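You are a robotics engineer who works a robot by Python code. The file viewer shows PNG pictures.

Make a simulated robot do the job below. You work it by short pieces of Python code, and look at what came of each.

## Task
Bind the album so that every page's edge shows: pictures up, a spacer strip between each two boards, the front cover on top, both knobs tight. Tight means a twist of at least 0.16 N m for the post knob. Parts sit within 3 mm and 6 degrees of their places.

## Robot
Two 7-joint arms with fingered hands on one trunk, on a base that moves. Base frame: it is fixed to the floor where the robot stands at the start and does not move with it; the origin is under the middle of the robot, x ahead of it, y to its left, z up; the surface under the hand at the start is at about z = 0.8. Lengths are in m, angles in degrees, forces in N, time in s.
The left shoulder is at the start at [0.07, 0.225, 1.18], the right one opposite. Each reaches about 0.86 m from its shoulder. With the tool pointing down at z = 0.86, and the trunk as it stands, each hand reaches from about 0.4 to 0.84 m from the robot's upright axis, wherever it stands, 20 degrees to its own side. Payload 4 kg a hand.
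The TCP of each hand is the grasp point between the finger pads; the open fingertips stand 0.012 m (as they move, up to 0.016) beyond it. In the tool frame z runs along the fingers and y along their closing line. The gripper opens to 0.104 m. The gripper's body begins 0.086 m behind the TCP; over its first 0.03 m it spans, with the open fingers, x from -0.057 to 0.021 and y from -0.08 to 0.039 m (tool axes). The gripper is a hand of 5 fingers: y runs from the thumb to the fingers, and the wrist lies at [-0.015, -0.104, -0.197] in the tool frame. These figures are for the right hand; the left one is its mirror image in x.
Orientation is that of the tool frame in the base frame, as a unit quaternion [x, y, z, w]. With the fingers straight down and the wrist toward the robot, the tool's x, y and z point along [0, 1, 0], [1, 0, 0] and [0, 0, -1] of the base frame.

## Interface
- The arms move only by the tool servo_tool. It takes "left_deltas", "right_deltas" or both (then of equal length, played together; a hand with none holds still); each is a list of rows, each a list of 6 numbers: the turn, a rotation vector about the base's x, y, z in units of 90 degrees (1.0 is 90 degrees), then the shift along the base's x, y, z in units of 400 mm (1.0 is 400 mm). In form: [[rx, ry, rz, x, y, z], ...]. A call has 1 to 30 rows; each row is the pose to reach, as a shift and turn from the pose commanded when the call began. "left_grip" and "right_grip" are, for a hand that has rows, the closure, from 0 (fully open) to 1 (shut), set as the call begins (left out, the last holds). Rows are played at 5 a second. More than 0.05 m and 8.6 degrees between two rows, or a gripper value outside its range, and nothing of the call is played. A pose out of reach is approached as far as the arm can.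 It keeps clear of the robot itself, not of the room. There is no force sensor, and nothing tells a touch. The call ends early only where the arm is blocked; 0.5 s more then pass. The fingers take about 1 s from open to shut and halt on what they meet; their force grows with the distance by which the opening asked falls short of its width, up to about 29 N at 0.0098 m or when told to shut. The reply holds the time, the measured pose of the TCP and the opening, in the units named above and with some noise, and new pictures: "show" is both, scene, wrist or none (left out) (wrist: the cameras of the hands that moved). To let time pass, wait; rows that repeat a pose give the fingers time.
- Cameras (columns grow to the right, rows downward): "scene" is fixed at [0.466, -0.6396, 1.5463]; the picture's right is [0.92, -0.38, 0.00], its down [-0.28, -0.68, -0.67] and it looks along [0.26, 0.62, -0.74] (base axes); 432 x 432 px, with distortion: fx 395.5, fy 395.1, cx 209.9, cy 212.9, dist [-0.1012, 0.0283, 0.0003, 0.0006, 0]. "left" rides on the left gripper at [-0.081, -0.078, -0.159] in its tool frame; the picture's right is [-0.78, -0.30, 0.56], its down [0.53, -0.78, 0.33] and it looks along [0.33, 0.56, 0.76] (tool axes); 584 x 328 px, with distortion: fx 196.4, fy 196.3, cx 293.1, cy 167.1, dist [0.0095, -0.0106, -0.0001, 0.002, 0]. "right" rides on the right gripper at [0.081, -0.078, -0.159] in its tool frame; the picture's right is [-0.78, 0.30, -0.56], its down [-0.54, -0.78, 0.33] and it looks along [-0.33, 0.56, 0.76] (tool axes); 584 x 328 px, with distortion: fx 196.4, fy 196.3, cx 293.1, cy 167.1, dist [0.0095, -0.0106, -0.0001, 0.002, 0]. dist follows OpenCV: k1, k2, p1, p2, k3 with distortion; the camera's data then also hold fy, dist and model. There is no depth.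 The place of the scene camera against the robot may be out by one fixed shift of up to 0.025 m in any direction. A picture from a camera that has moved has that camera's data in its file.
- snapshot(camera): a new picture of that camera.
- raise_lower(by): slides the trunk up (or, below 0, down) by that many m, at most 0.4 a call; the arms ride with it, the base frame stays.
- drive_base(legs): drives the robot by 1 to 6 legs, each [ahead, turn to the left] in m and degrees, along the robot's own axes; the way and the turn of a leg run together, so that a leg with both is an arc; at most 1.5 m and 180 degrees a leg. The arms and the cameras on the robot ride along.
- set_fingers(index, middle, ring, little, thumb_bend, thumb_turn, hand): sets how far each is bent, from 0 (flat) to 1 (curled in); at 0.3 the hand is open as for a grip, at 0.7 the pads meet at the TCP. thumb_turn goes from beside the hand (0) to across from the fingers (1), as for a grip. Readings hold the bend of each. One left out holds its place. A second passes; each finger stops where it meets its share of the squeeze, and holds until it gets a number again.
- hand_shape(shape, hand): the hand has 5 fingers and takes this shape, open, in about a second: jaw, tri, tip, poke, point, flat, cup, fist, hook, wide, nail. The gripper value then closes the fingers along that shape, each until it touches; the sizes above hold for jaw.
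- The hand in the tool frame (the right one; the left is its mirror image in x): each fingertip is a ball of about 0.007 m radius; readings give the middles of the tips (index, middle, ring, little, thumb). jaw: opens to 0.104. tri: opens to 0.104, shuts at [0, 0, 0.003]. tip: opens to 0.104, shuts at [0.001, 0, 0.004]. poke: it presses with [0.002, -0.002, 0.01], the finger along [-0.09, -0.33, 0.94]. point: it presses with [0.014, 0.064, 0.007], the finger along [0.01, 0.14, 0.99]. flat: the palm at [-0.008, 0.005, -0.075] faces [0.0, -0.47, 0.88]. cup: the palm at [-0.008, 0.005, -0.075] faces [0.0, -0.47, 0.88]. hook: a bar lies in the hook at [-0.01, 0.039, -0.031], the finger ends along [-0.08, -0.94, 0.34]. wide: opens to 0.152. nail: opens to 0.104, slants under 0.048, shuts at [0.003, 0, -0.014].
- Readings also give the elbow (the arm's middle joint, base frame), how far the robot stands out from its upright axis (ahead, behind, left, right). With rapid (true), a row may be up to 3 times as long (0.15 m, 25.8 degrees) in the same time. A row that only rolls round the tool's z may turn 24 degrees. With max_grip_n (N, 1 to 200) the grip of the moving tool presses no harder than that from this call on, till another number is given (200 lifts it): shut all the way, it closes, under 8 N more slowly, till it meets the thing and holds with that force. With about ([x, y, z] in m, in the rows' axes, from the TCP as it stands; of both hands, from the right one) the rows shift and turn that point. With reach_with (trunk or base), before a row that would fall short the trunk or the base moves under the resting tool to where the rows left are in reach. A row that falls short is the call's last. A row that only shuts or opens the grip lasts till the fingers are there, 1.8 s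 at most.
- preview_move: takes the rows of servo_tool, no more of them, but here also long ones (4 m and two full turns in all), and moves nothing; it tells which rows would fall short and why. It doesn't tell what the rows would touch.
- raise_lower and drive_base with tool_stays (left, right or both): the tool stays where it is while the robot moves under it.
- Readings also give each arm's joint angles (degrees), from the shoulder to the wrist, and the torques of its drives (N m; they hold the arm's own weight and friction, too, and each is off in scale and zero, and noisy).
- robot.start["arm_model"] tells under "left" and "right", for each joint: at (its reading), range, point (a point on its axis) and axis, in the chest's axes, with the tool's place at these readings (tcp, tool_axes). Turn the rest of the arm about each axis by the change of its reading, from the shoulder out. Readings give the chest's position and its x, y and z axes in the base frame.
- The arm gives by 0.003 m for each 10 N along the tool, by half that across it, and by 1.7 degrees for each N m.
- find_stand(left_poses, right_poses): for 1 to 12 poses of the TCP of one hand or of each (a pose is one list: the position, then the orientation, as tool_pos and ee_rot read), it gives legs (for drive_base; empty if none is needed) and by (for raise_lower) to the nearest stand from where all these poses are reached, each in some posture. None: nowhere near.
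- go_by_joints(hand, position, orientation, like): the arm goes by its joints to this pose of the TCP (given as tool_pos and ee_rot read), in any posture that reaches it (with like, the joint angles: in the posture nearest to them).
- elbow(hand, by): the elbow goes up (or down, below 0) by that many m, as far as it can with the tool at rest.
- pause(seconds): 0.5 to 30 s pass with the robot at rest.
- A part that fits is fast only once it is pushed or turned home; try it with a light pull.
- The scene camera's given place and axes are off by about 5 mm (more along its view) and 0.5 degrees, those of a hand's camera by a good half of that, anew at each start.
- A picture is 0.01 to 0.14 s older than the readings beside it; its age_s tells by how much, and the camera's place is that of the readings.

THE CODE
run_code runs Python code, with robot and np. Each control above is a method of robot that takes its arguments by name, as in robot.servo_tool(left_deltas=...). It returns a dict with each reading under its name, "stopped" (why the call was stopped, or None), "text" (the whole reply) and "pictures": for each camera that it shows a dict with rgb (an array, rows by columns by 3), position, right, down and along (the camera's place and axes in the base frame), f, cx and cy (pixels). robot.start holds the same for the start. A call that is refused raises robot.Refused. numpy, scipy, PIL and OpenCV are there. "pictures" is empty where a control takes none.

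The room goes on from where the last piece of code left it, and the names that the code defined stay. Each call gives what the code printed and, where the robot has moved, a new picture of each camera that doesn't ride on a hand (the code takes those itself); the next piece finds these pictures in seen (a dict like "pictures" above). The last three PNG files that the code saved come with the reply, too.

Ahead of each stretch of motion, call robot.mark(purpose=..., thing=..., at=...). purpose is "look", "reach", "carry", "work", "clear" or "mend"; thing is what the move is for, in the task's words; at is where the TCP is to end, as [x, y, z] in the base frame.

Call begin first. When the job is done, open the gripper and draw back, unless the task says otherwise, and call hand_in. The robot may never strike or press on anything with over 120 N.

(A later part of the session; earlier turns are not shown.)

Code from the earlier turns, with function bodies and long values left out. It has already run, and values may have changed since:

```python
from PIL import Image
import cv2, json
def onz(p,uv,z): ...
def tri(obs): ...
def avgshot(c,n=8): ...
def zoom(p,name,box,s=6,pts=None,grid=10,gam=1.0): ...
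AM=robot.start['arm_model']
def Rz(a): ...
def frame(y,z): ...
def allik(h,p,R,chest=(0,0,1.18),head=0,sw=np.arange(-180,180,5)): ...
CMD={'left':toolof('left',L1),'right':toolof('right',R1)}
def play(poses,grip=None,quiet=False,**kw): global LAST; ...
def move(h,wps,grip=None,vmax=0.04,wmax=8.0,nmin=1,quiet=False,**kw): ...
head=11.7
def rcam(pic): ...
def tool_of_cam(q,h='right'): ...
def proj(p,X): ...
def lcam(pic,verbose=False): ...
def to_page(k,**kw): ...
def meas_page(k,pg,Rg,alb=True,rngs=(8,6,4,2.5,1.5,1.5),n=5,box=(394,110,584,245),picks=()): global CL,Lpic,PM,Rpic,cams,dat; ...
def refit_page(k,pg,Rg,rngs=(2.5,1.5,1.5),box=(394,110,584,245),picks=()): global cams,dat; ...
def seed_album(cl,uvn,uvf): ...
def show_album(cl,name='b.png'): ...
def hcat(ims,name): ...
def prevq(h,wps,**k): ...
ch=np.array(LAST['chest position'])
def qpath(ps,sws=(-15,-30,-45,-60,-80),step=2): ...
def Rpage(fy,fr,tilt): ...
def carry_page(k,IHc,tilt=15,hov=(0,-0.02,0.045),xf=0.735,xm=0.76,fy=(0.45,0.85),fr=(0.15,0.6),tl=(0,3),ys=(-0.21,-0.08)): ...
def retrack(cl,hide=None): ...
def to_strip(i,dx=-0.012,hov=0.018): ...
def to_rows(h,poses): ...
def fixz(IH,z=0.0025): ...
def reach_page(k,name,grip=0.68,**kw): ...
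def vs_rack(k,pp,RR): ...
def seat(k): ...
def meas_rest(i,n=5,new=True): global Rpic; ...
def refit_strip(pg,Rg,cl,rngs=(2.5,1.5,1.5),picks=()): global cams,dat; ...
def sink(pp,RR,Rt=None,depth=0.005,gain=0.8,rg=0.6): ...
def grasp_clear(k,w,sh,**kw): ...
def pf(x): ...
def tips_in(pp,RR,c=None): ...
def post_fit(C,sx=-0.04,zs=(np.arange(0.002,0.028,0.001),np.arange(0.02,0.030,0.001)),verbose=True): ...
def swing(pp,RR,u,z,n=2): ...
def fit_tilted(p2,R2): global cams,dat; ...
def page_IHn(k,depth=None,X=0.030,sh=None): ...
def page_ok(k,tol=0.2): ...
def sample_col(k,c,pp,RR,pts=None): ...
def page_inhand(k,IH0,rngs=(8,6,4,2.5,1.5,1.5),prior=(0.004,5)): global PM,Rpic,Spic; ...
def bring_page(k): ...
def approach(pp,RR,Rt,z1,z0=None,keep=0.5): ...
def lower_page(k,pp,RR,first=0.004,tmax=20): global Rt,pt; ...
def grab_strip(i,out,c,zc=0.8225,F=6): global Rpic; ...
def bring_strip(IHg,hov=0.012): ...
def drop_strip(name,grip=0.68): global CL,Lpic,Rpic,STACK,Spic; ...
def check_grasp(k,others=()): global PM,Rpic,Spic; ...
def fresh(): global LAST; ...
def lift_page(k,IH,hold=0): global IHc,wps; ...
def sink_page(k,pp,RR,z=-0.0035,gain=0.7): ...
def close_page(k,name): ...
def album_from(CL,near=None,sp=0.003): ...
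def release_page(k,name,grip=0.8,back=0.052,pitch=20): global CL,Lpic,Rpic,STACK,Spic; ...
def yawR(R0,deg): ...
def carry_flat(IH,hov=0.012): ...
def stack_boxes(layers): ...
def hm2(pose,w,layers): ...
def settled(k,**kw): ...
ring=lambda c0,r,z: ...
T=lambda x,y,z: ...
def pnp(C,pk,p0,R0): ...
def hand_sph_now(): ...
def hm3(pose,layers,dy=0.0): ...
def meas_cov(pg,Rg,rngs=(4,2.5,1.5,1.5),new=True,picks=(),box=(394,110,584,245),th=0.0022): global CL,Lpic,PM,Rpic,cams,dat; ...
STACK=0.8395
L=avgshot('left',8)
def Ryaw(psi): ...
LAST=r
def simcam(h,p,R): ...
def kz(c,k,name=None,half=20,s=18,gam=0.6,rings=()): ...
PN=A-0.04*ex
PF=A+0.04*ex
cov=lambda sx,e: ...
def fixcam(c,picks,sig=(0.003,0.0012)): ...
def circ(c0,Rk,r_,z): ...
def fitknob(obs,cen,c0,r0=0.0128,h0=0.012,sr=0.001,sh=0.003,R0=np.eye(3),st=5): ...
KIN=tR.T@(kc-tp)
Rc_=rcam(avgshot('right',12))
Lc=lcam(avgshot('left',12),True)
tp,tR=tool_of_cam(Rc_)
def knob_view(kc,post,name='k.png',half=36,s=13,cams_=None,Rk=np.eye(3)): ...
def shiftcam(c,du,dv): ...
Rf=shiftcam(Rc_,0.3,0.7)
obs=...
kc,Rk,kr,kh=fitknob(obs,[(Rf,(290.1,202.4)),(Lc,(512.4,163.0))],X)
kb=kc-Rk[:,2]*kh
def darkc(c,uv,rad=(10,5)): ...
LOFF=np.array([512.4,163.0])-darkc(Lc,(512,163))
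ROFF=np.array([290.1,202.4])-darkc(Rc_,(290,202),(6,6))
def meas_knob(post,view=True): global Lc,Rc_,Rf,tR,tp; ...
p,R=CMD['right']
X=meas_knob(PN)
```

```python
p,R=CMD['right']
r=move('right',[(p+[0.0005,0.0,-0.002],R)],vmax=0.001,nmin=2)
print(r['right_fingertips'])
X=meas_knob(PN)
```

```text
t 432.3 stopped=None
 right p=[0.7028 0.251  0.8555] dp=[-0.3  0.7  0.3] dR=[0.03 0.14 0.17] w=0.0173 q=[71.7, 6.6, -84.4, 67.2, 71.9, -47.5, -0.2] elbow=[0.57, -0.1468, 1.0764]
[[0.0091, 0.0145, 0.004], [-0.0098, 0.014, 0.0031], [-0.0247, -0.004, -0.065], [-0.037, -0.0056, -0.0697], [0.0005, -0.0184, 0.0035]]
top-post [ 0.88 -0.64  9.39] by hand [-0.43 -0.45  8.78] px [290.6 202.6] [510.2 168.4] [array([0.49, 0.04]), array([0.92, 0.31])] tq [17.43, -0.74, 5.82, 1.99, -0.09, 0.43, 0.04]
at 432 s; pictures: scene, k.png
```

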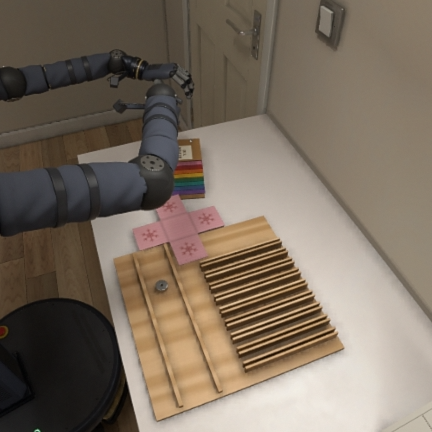

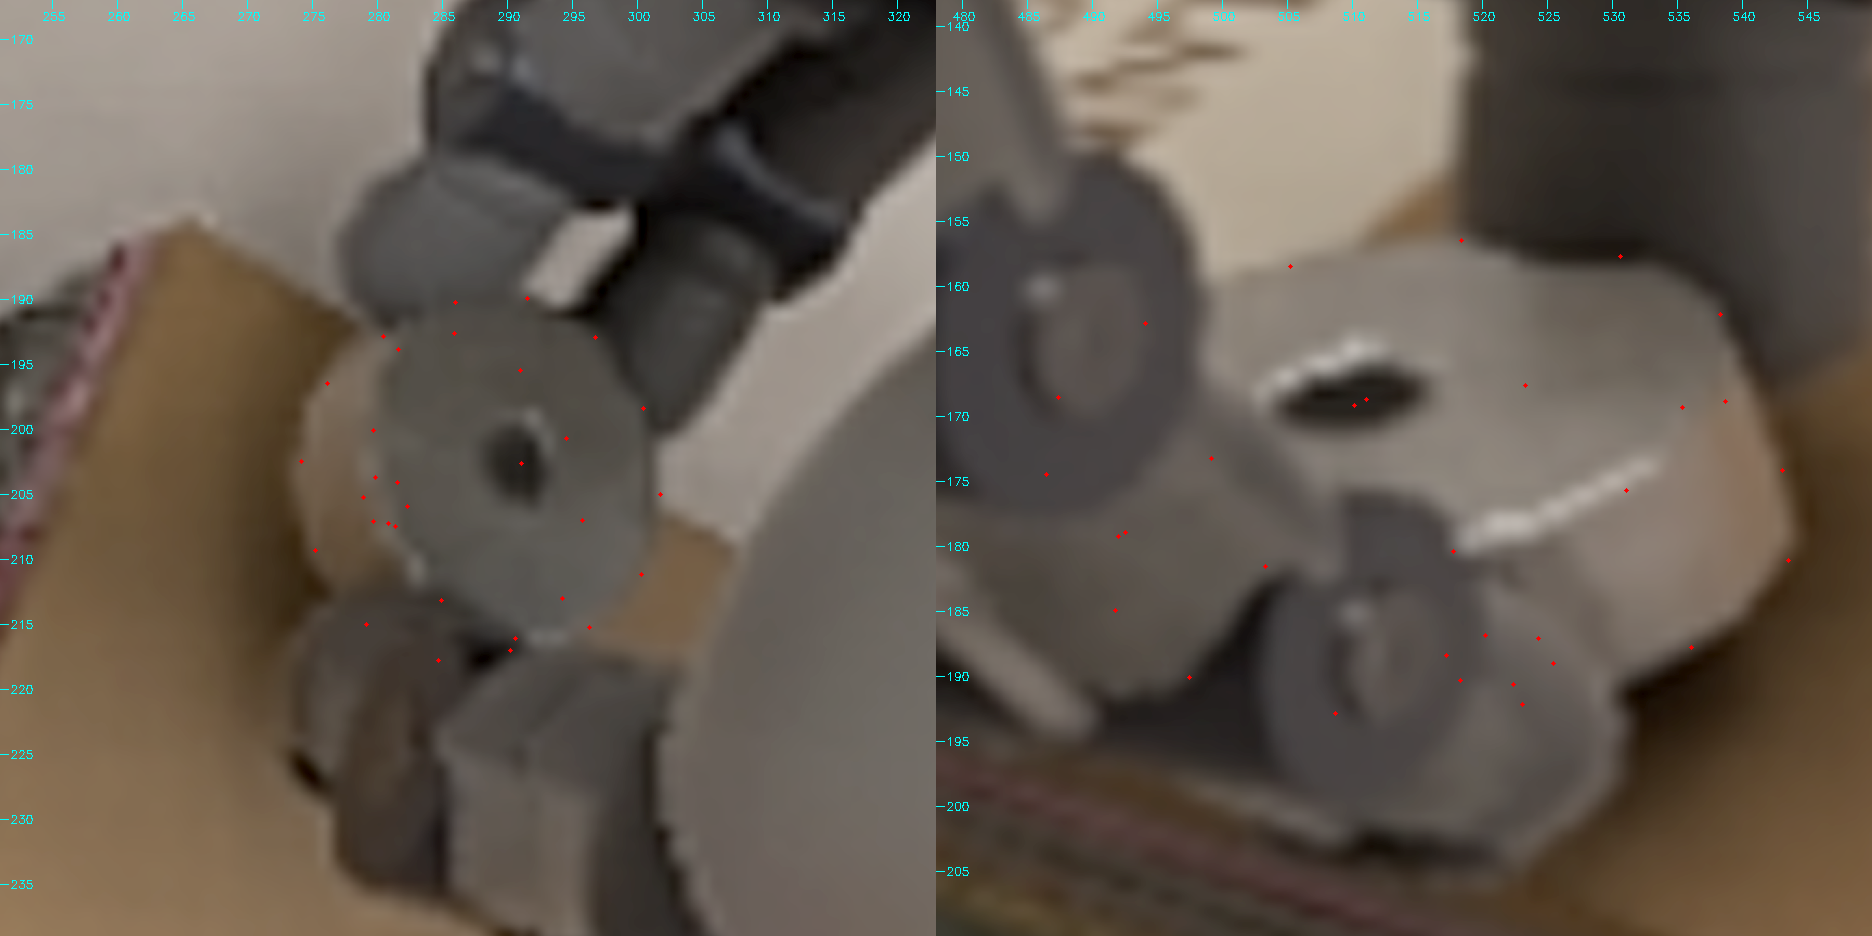

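```python
def turn_rows(h,ang,dz=0.,step=12.,cen=None):
    p,R=CMD[h];n=max(2,int(np.ceil(abs(ang)/step))+1);w=np.ones(n)
    if n>=3: w[0]=w[-1]=0.5
    s=np.cumsum(w)/w.sum();c=p if cen is None else np.r_[cen[:2],p[2]]
    return [(c+Rz(ang*t)@(p-c)+[0,0,dz*t],Rz(ang*t)@R) for t in s]
robot.mark(purpose='work',thing='start the near knob on its thread',at=[float(x) for x in CMD['right'][0]])
ps=turn_rows('right',-42,dz=-0.0003,step=7.5)
print(robot.preview_move(right_deltas=to_rows('right',ps))['text'][:200])
r=play({'right':ps})
print(r['right_fingertips'],r['right_joint torques'])
Rc_=rcam(avgshot('right',12));Lc=lcam(avgshot('left',10),True);tp,tR=tool_of_cam(Rc_);Rf=shiftcam(Rc_,0.2,0.5)
knob_view(PN+[0,0,0.009],PN,cams_=(Rf,Lc),half=46,s=10)
```

```text
every row is in reach
right fingertips at the last pose, as now bent (base frame): [[0.711, 0.265, 0.851], [0.72, 0.249, 0.852], [0.711, 0.226, 0.92], [0.716, 0.215, 0.925], [0.688, 0.242, 0.851]]
t 434.1 stopped=None
 right p=[0.7027 0.2507 0.8553] dp=[-0.4  0.4  0.4] dR=[ 0.15 -0.    0.1 ] w=0.0166 q=[71.1, 2.4, -87.4, 74.6, 37.6, -65.8, 62.3] elbow=[0.5644, -0.1195, 1.075]
[[0.0091, 0.0145, 0.004], [-0.0094, 0.0148, 0.003], [-0.0247, -0.004, -0.065], [-0.037, -0.0056, -0.0697], [0.0002, -0.0171, 0.0025]] [16.91, -2.99, 6.31, 2.04, -0.07, 0.03, 0.08]
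bg 7 [ 0.04  0.02 -0.08] [-0.14  0.13  0.2 ] res 2.1
at 434 s; pictures: scene, k.png
```

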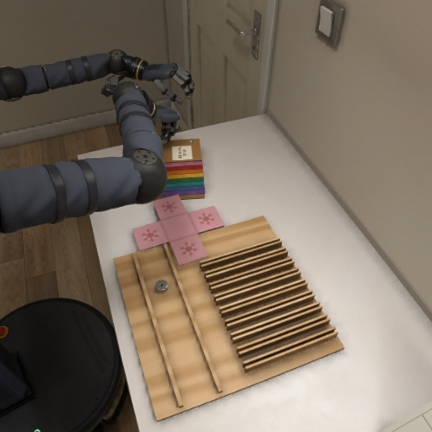

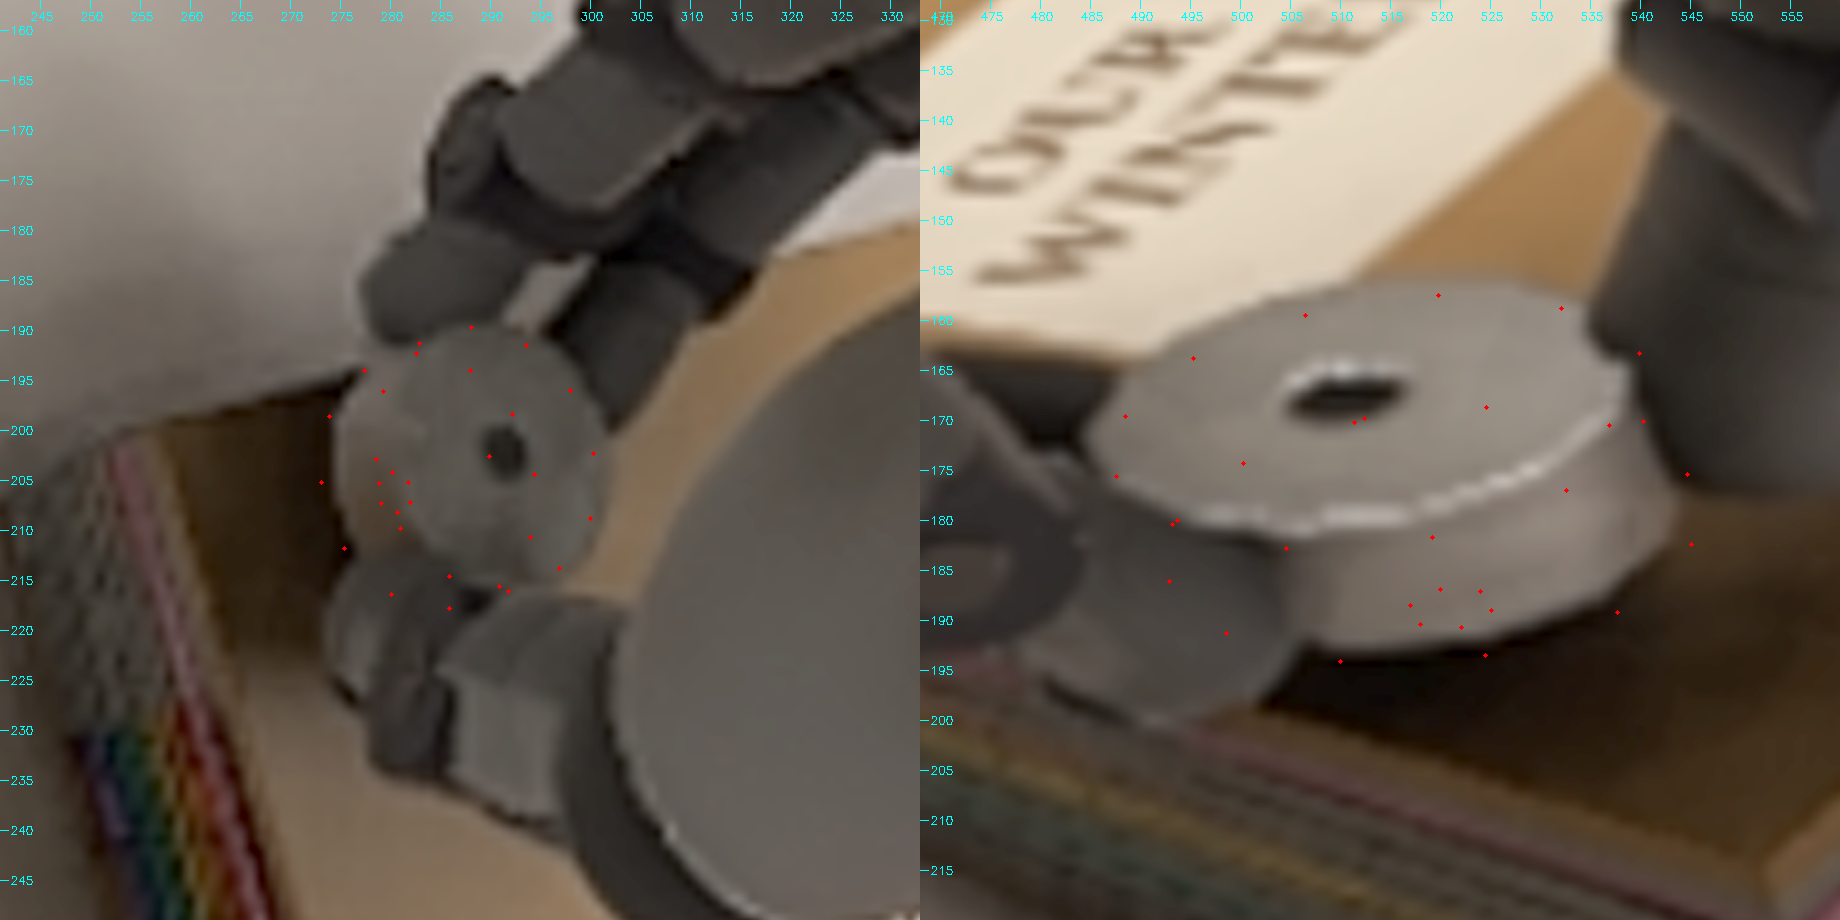

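```python
ul=darkc(Lc,(510.5,167.5))+LOFF;ur=darkc(Rc_,(291.5,202),(6,6))+ROFF;print(ul,ur)
for c in (Rc_,Rf):
    X,res=tri([(c,ur),(Lc,ul)]);print(((X-PN)*1e3).round(2),res)
obs=[(Lc,'t',[(484.6,172),(487.5,167),(494,162),(503,158.3),(512,156.2),(522,155.6),(532,157.6),(539,165),(535,172),(526,176.8),(515,180.3),(505,181),(495,180),(488,177)]),(Lc,'b',[(508,193),(516,193.2),(526,191.8),(535,188),(541,183),(543.2,178)])]
kc,Rk,kr,kh=fitknob(obs,[(Rf,ur),(Lc,ul)],X)
print(((kc-PN)*1e3).round(2),((kc-Rk[:,2]*kh-PN)*1e3).round(2))
pts=lambda c:np.vstack([proj(c,ring(PF,0.002,z)[::2]) for z in (0,-0.008)]+[proj(c,[cov(sx,e) for sx in (-1,1) for e in (0,1)])])
zoom(Lc,'l.png',(390,90,584,270),8,pts=pts(Lc),gam=0.7,grid=10)
zoom(Rc_,'r.png',(200,120,400,328),6,pts=pts(Rc_),gam=0.7,grid=10);
```

```text
[510.6375 167.5402] [291.3961 202.1272]
[ 0.78 -0.82 10.25] [array([ 0.02, -0.01]), array([0.04, 0.02])]
[ 0.48 -0.23 10.78] [array([ 0.01, -0.  ]), array([0.01, 0.01])]
top [0.704  0.2506 0.8579] tilt [-0.2 -0.5] r 12.51 h 10.58 sd [0.2  0.28 0.28] [0.9 0.9] res 1.9
[ 0.81 -0.32 10.29] [ 0.91 -0.35 -0.29]
at 434 s; pictures: l.png, r.png
```

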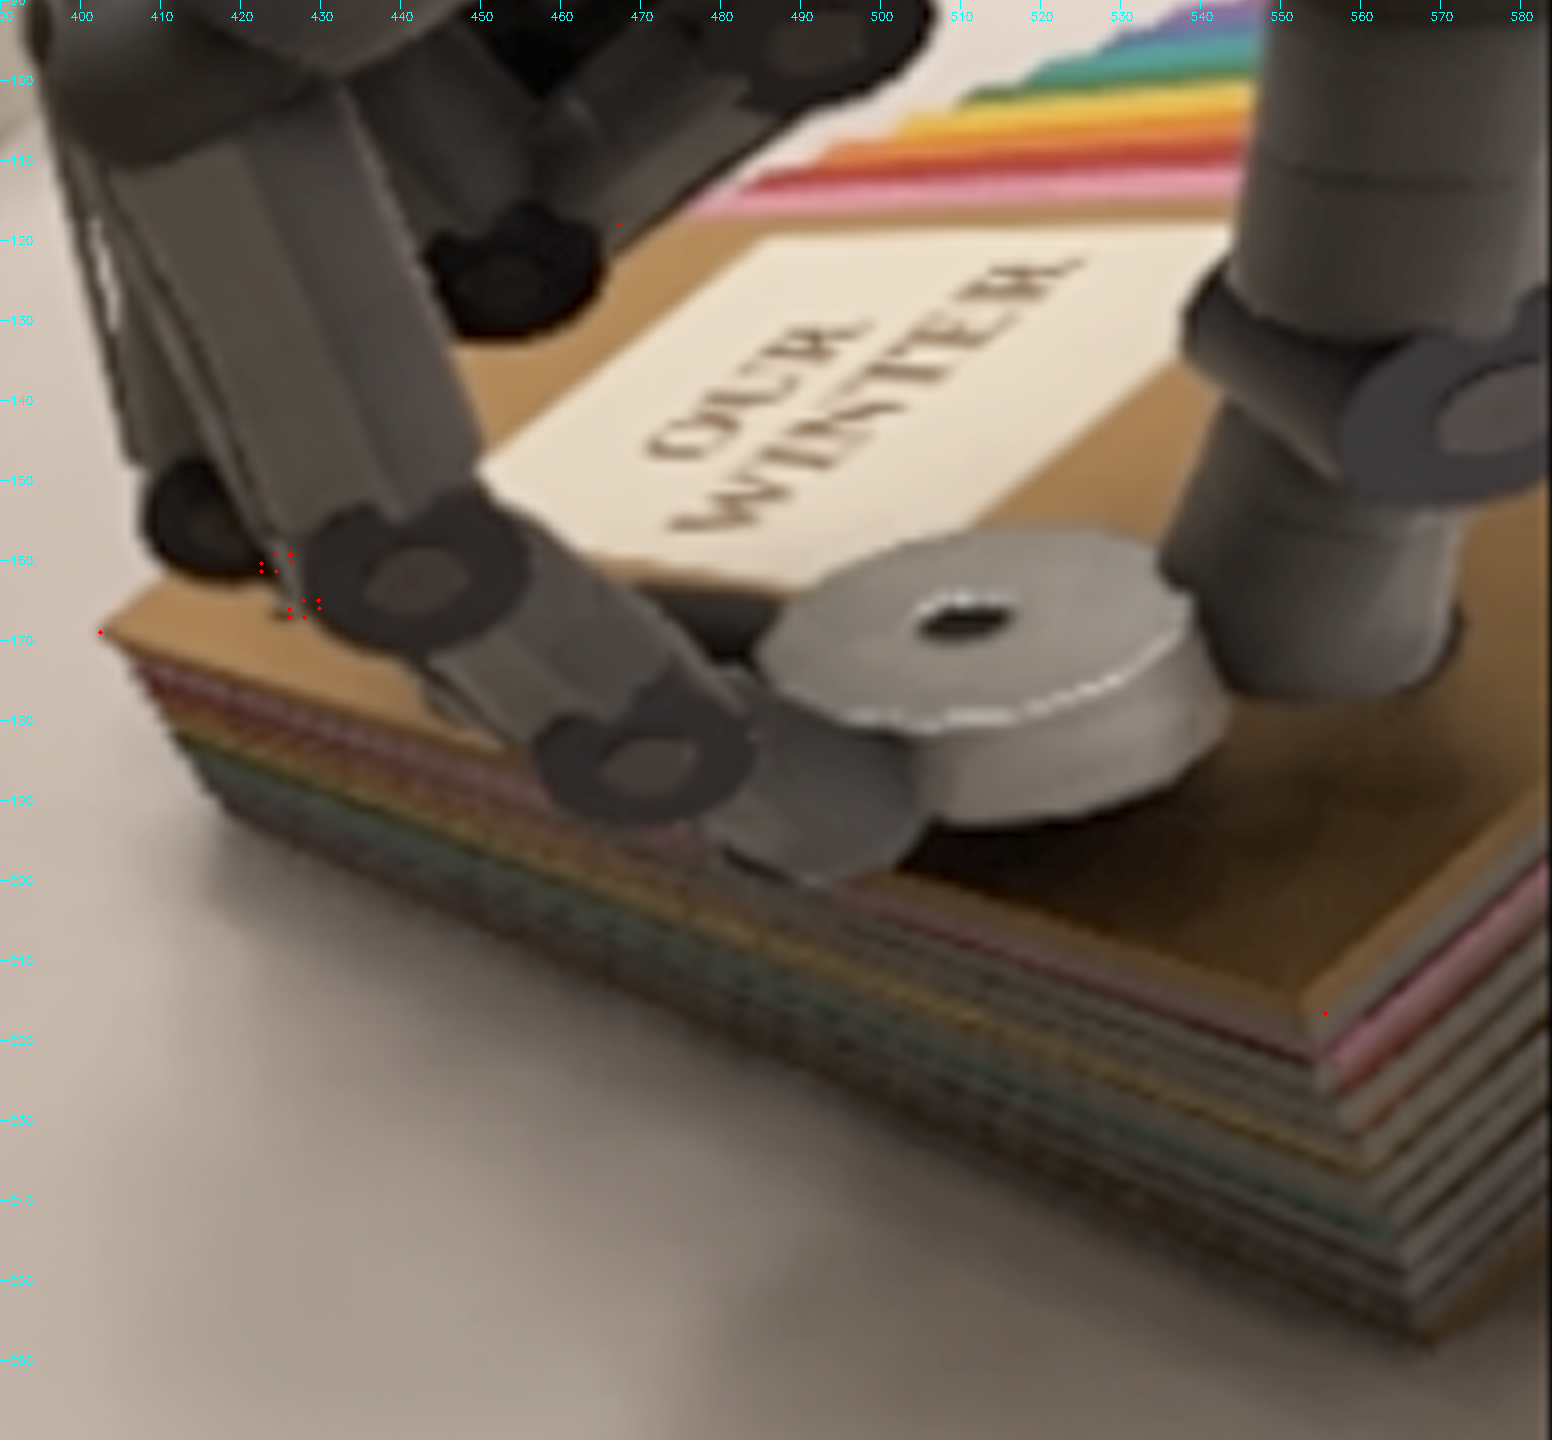

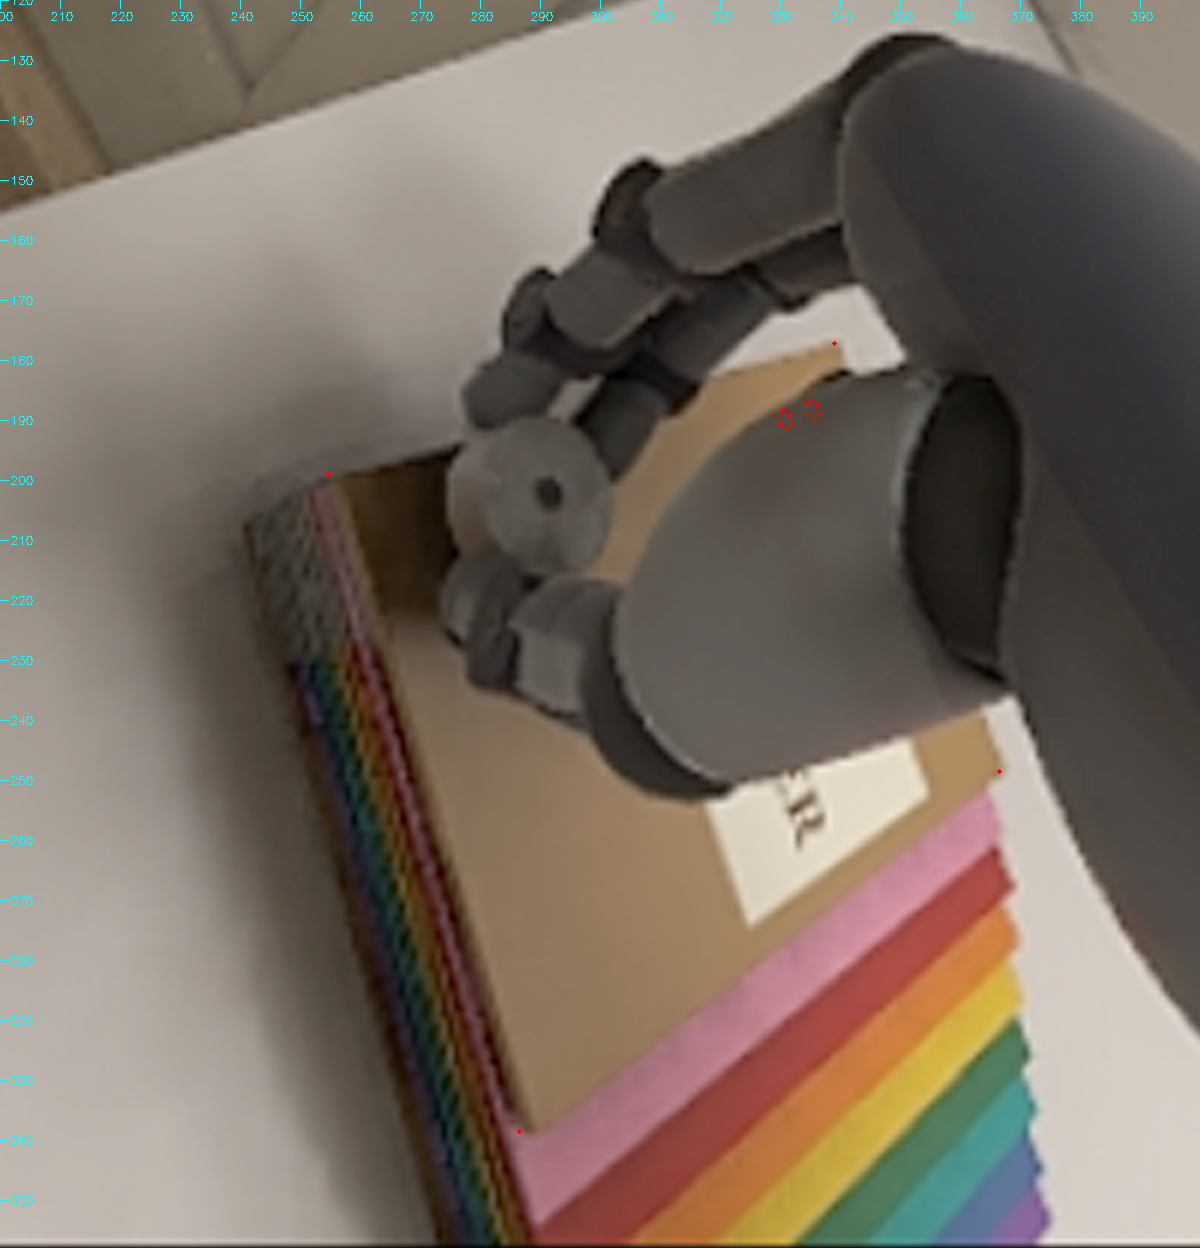

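```python
L0=lcam(L,True)
def track(p0,p1,uv,w=8,s=5):
    g0=p0['rgb'].astype(np.float32).mean(2);g1=p1['rgb'].astype(np.float32).mean(2);u,v=uv
    a=g0[v-w:v+w+1,u-w:u+w+1];b=g1[v-w-s:v+w+s+1,u-w-s:u+w+s+1]
    m=cv2.matchTemplate(b,a,cv2.TM_CCOEFF_NORMED);j,i=np.unravel_index(m.argmax(),m.shape)
    W=np.eye(2,3,dtype=np.float32);W[:,2]=[i,j]
    try: cc,W=cv2.findTransformECC(a,b,W,cv2.MOTION_TRANSLATION,(3,40,1e-5),None,1)
    except cv2.error: cc=m.max()
    return np.array(uv)+W[:,2]-s,cc
for uv,z in (((566,252),0.802),((556,222),0.836),((404,170),STACK),((417,188),0.802),((480,148),STACK),((505,133),STACK),((487,121),STACK),((512,102),0.82)):
    q,cc=track(L0,Lc,uv);print(uv,(q-uv).round(2),round(cc,2),((onz(Lc,[q],z)-onz(L0,[uv],z))[0,:2]*1e3).round(2))
a=zoom(L0,None,(490,150,570,230),11,gam=0.6,grid=5);b=zoom(Lc,None,(490,150,570,230),11,gam=0.6,grid=5)
Image.fromarray(np.hstack([a,b])).save('k.png')
```

```text
bg 7 [ 0.06 -0.   -0.15] [-0.22  0.03  0.34] res 1.8
(566, 252) [-2.45 -1.62] 0.79 [ 1.18 -0.94]
(556, 222) [-4.77  1.36] 0.49 [1.43 1.41]
(404, 170) [-0.02 -0.76] 0.98 [ 0.89 -1.47]
(417, 188) [-0.12 -1.09] 1.0 [ 1.22 -2.01]
(480, 148) [-0.38 -1.  ] 0.98 [ 0.9  -1.83]
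(505, 133) [-0.37 -0.87] 0.95 [ 0.74 -1.76]
(487, 121) [ 1.42 -1.01] 0.92 [-0.56 -1.9 ]
(512, 102) [-2.02  0.14] 0.29 [ 2.2 -1.3]
at 434 s; pictures: k.png
```

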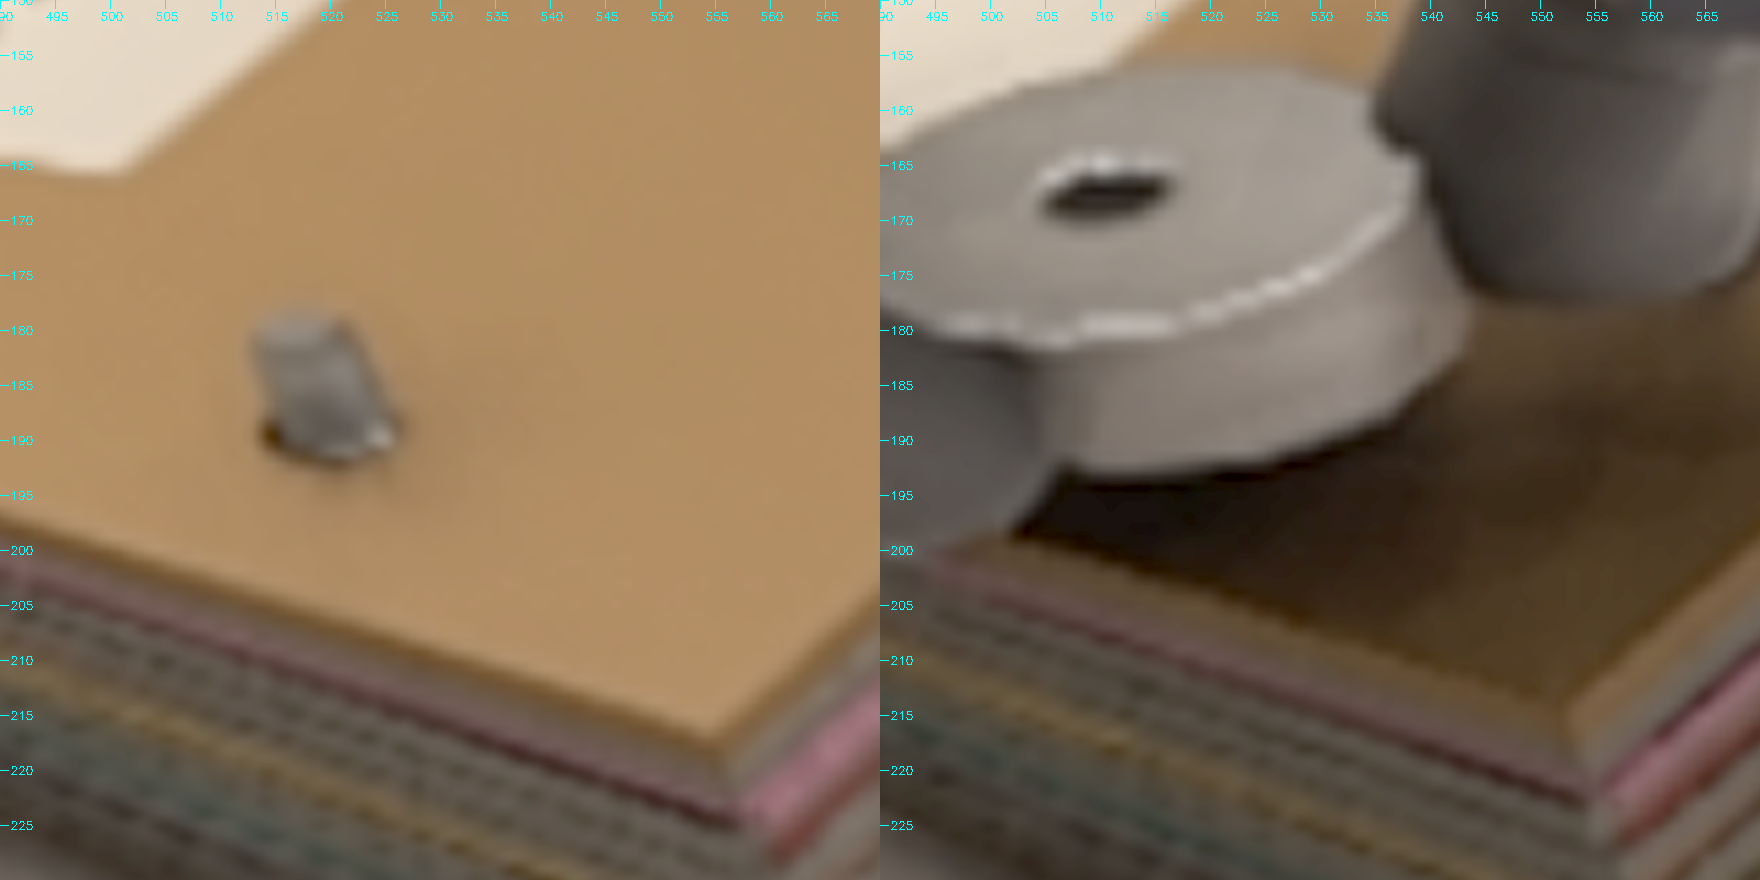

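```python
L1=Lc;R1=Rc_
robot.mark(purpose='work',thing='light pull on the near knob',at=[float(x) for x in CMD['right'][0]+[0,0,0.003]])
p,R=CMD['right']
r=move('right',[(p+[0,0,0.0028],R)],vmax=0.0012,nmin=2)
print(r['right_fingertips'],r['right_joint torques'])
Rc_=rcam(avgshot('right',8));Lc=lcam(avgshot('left',10),True)
for uv,z in (((564,251),0.802),((554,220),0.836),((530,212),0.836),((404,169),STACK),((417,187),0.802),((480,147),STACK),((511,168),0.858),((480,186),0.855)):
    q,cc=track(L1,Lc,uv);print(uv,(q-uv).round(2),round(cc,2))
print(darkc(Rc_,(291.5,202),(6,6))+ROFF)
a=zoom(L1,None,(480,150,580,265),9,gam=0.6,grid=5);b=zoom(Lc,None,(480,150,580,265),9,gam=0.6,grid=5)
Image.fromarray(np.hstack([a,b])).save('k.png')
```

```text
t 435.5 stopped=None
 right p=[0.7046 0.2503 0.8569] dp=[ 1.5 -0.  -0.8] dR=[-0.05  0.11  0.1 ] w=0.0165 q=[71.1, 2.6, -87.2, 74.8, 37.9, -65.9, 62.0] elbow=[0.5671, -0.1238, 1.0741]
[[0.0091, 0.0145, 0.004], [-0.0094, 0.0148, 0.003], [-0.0247, -0.004, -0.065], [-0.037, -0.0056, -0.0697], [0.0005, -0.0177, 0.0033]] [18.68, -2.91, 7.63, 1.55, -0.75, 0.38, -0.05]
bg 7 [ 0.07  0.03 -0.12] [-0.33 -0.02  0.48] res 1.6
(564, 251) [ 1.48 -0.05] 0.96
(554, 220) [ 1.84 -0.19] 0.97
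(530, 212) [ 1.9  -0.06] 0.98
(404, 169) [ 0.69 -0.04] 0.99
(417, 187) [0.74 0.15] 1.0
(480, 147) [ 0.88 -0.13] 0.99
(511, 168) [ 1.48 -0.35] 0.97
(480, 186) [ 0.76 -1.01] 0.93
[290.3846 202.2365]
at 436 s; pictures: scene, k.png
```

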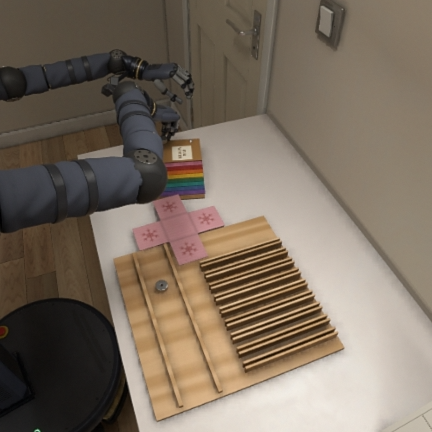

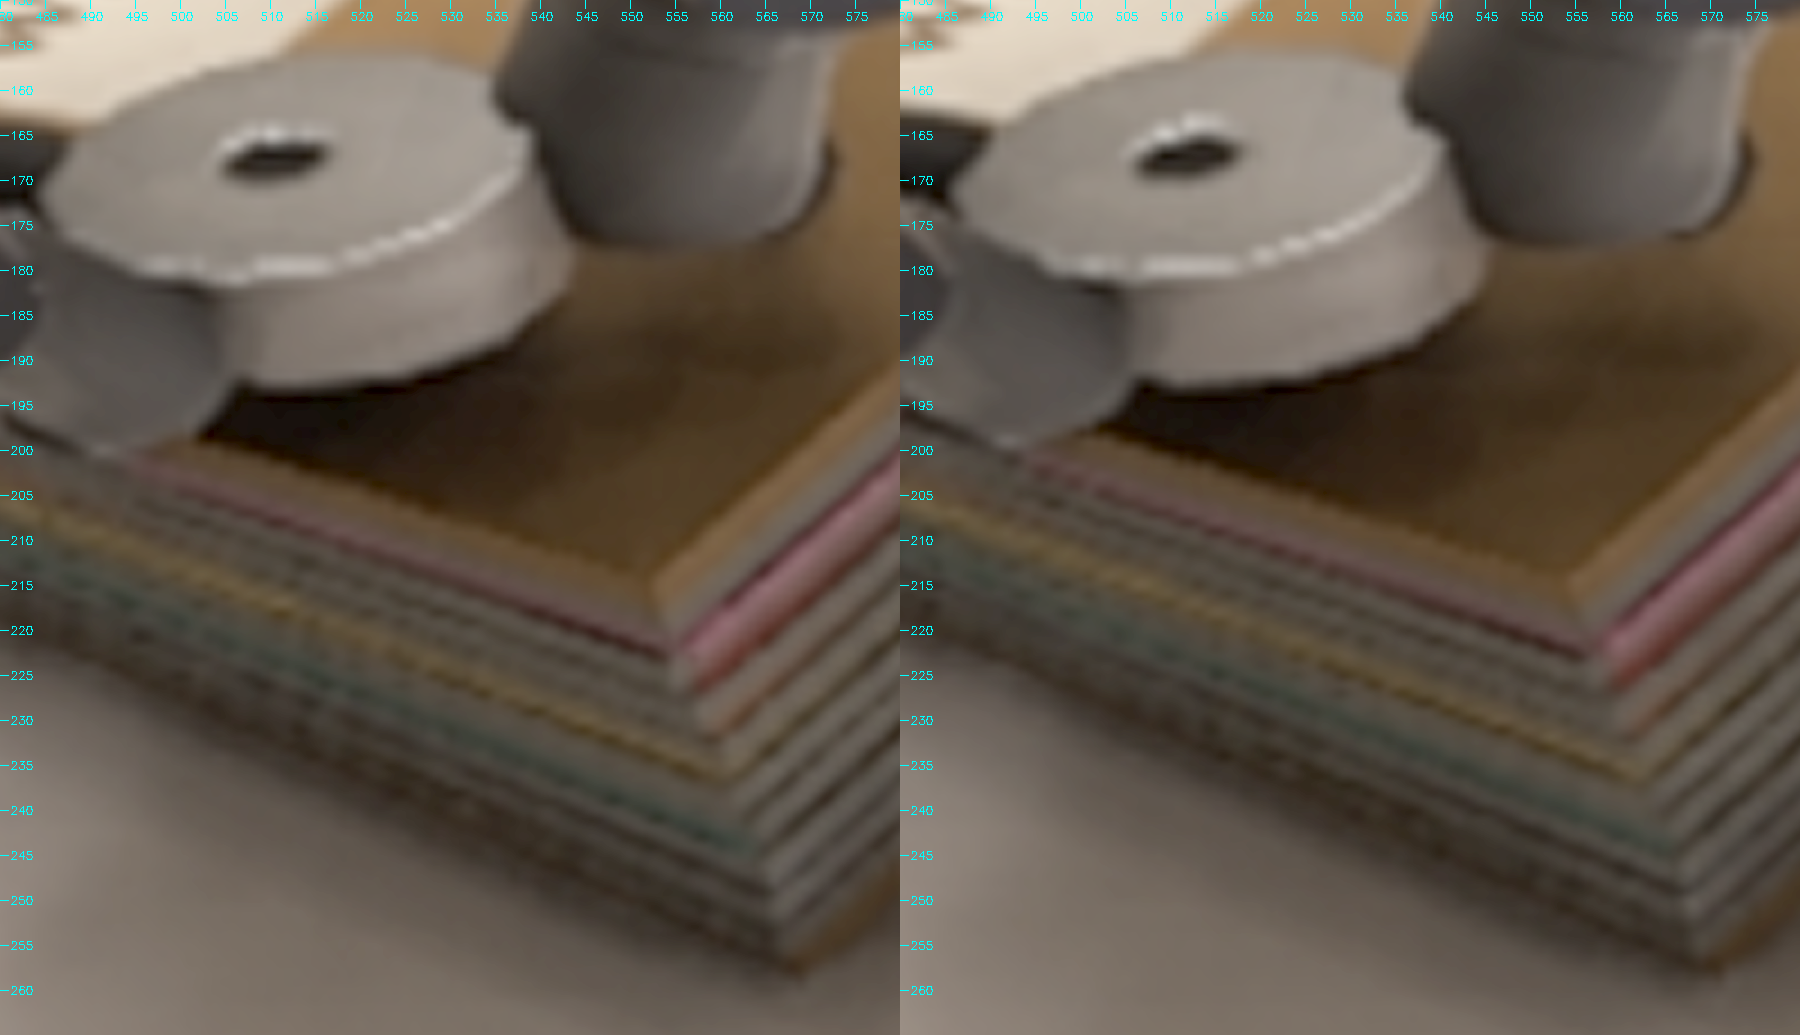

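```python
rgq=np.array(AM['right']['range'])
def best_ik(h,p,R,qref=None,neg=True,sw=np.arange(-100,41,10),zmin=0.9):
    o=[x for x in allik(h,p,R,ch,head,sw=sw) if (x[3][5]<0 or not neg) and x[4][2]>zmin]
    if not o: return None
    if qref is None: return max(o,key=lambda x:x[2])
    return max(o,key=lambda x:min(x[2],25)-0.05*np.abs(x[3]-qref).sum())
def ho_frames(az,el,roll):
    z=np.array([np.cos(np.radians(az))*np.cos(np.radians(el)),np.sin(np.radians(az))*np.cos(np.radians(el)),np.sin(np.radians(el))])
    e1=np.cross(z,[0,0,1.]);e1/=np.linalg.norm(e1);e2=np.cross(e1,z)
    d=lambda a:np.cos(np.radians(a))*e1+np.sin(np.radians(a))*e2
    return z,d
qR=np.array([59,84,-83,120,107,-46,-58.]);qL=np.array(LAST['left_joint angles'])
res=[]
for P_ in ([0.6,0.1,0.95],[0.66,0.12,0.95],[0.62,0.18,0.97],[0.7,0.15,0.97]):
  for az in (80,95,110):
    for el in (0,15,30):
      z,d=ho_frames(az,el,0)
      for rr in (-60,-30,0,30,60):
        Rr_=frame(d(rr),z);br=best_ik('right',np.array(P_),Rr_,qR)
        if br is None: continue
        for s_ in (-90,90):
            Rl_=frame(d(rr+s_),-z);bl=best_ik('left',np.array(P_),Rl_,qL)
            if bl is None: continue
            wz=min((np.array(P_)+Rr_@[-0.015,-0.104,-0.197])[2],(np.array(P_)+Rl_@[0.015,-0.104,-0.197])[2])
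            res.append((min(br[2],bl[2]),P_,az,el,rr,rr+s_,br[3].round(),bl[3].round(),wz,np.abs(br[3]-qR).sum()+np.abs(bl[3]-qL).sum()))
res=[x for x in res if x[8]>0.88]
res.sort(key=lambda x:-min(x[0],22)+0.02*x[9])
for x in res[:16]: print(round(x[0]),x[1:6],x[6].astype(int).tolist(),x[7].astype(int).tolist(),round(x[8],2),round(x[9]))
```

```text
29 ([0.7, 0.15, 0.97], 95, 15, -60, 30) [59, 41, -80, 98, 106, -13, 107] [33, 31, -41, 86, 135, -34, -31] 0.96 370
26 ([0.66, 0.12, 0.95], 80, 15, -60, 30) [52, 47, -82, 115, -3, -20, -146] [35, 28, -43, 80, 138, -49, -35] 0.94 380
36 ([0.66, 0.12, 0.95], 80, 30, -60, 30) [57, 44, -98, 107, -72, -26, -73] [44, 35, -53, 87, 128, -42, -27] 0.92 382
43 ([0.7, 0.15, 0.97], 80, 30, -60, 30) [63, 39, -98, 101, -68, -23, -71] [45, 29, -42, 77, 121, -54, -24] 0.94 384
30 ([0.7, 0.15, 0.97], 110, 30, -30, 60) [28, 21, -38, 81, 134, -36, 33] [33, 33, -40, 92, 125, -30, -52] 0.91 388
29 ([0.7, 0.15, 0.97], 95, 30, -30, 60) [59, 36, -97, 92, -96, -33, -69] [42, 29, -42, 77, 135, -52, -60] 0.91 388
35 ([0.6, 0.1, 0.95], 95, 30, -30, 60) [61, 44, -112, 109, -89, -47, -84] [26, 34, -40, 101, 127, -40, -55] 0.89 391
25 ([0.62, 0.18, 0.97], 80, 15, -60, 30) [60, 38, -92, 119, -9, -34, -136] [28, 35, -33, 88, 135, -55, -30] 0.96 391
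32 ([0.66, 0.12, 0.95], 95, 30, -30, 60) [63, 39, -110, 98, -91, -43, -74] [35, 30, -42, 87, 132, -46, -59] 0.89 391
31 ([0.66, 0.12, 0.95], 95, 15, -60, 30) [63, 48, -92, 106, 133, -3, 82] [27, 32, -42, 94, 133, -28, -33] 0.94 393
27 ([0.66, 0.12, 0.95], 80, 30, -30, 60) [46, 39, -91, 104, -74, -44, -103] [44, 25, -45, 71, 137, -66, -63] 0.89 393
26 ([0.6, 0.1, 0.95], 80, 30, -60, 30) [53, 49, -100, 118, -69, -32, -82] [36, 39, -51, 102, 120, -36, -19] 0.92 396
34 ([0.7, 0.15, 0.97], 80, 30, -30, 60) [60, 33, -102, 98, -66, -48, -99] [48, 18, -36, 57, 130, -77, -61] 0.91 397
35 ([0.7, 0.15, 0.97], 80, 15, -60, 30) [69, 41, -96, 107, -10, -19, -127] [39, 22, -33, 70, 129, -60, -30] 0.96 401
30 ([0.66, 0.12, 0.95], 80, 15, -30, 60) [60, 42, -102, 113, -48, -44, -125] [35, 14, -28, 62, 134, -77, -64] 0.91 401
32 ([0.62, 0.18, 0.97], 80, 30, -60, 30) [55, 36, -94, 112, -50, -31, -98] [37, 43, -42, 95, 128, -49, -24] 0.94 405
at 436 s; pictures: none, as the robot has not moved
```

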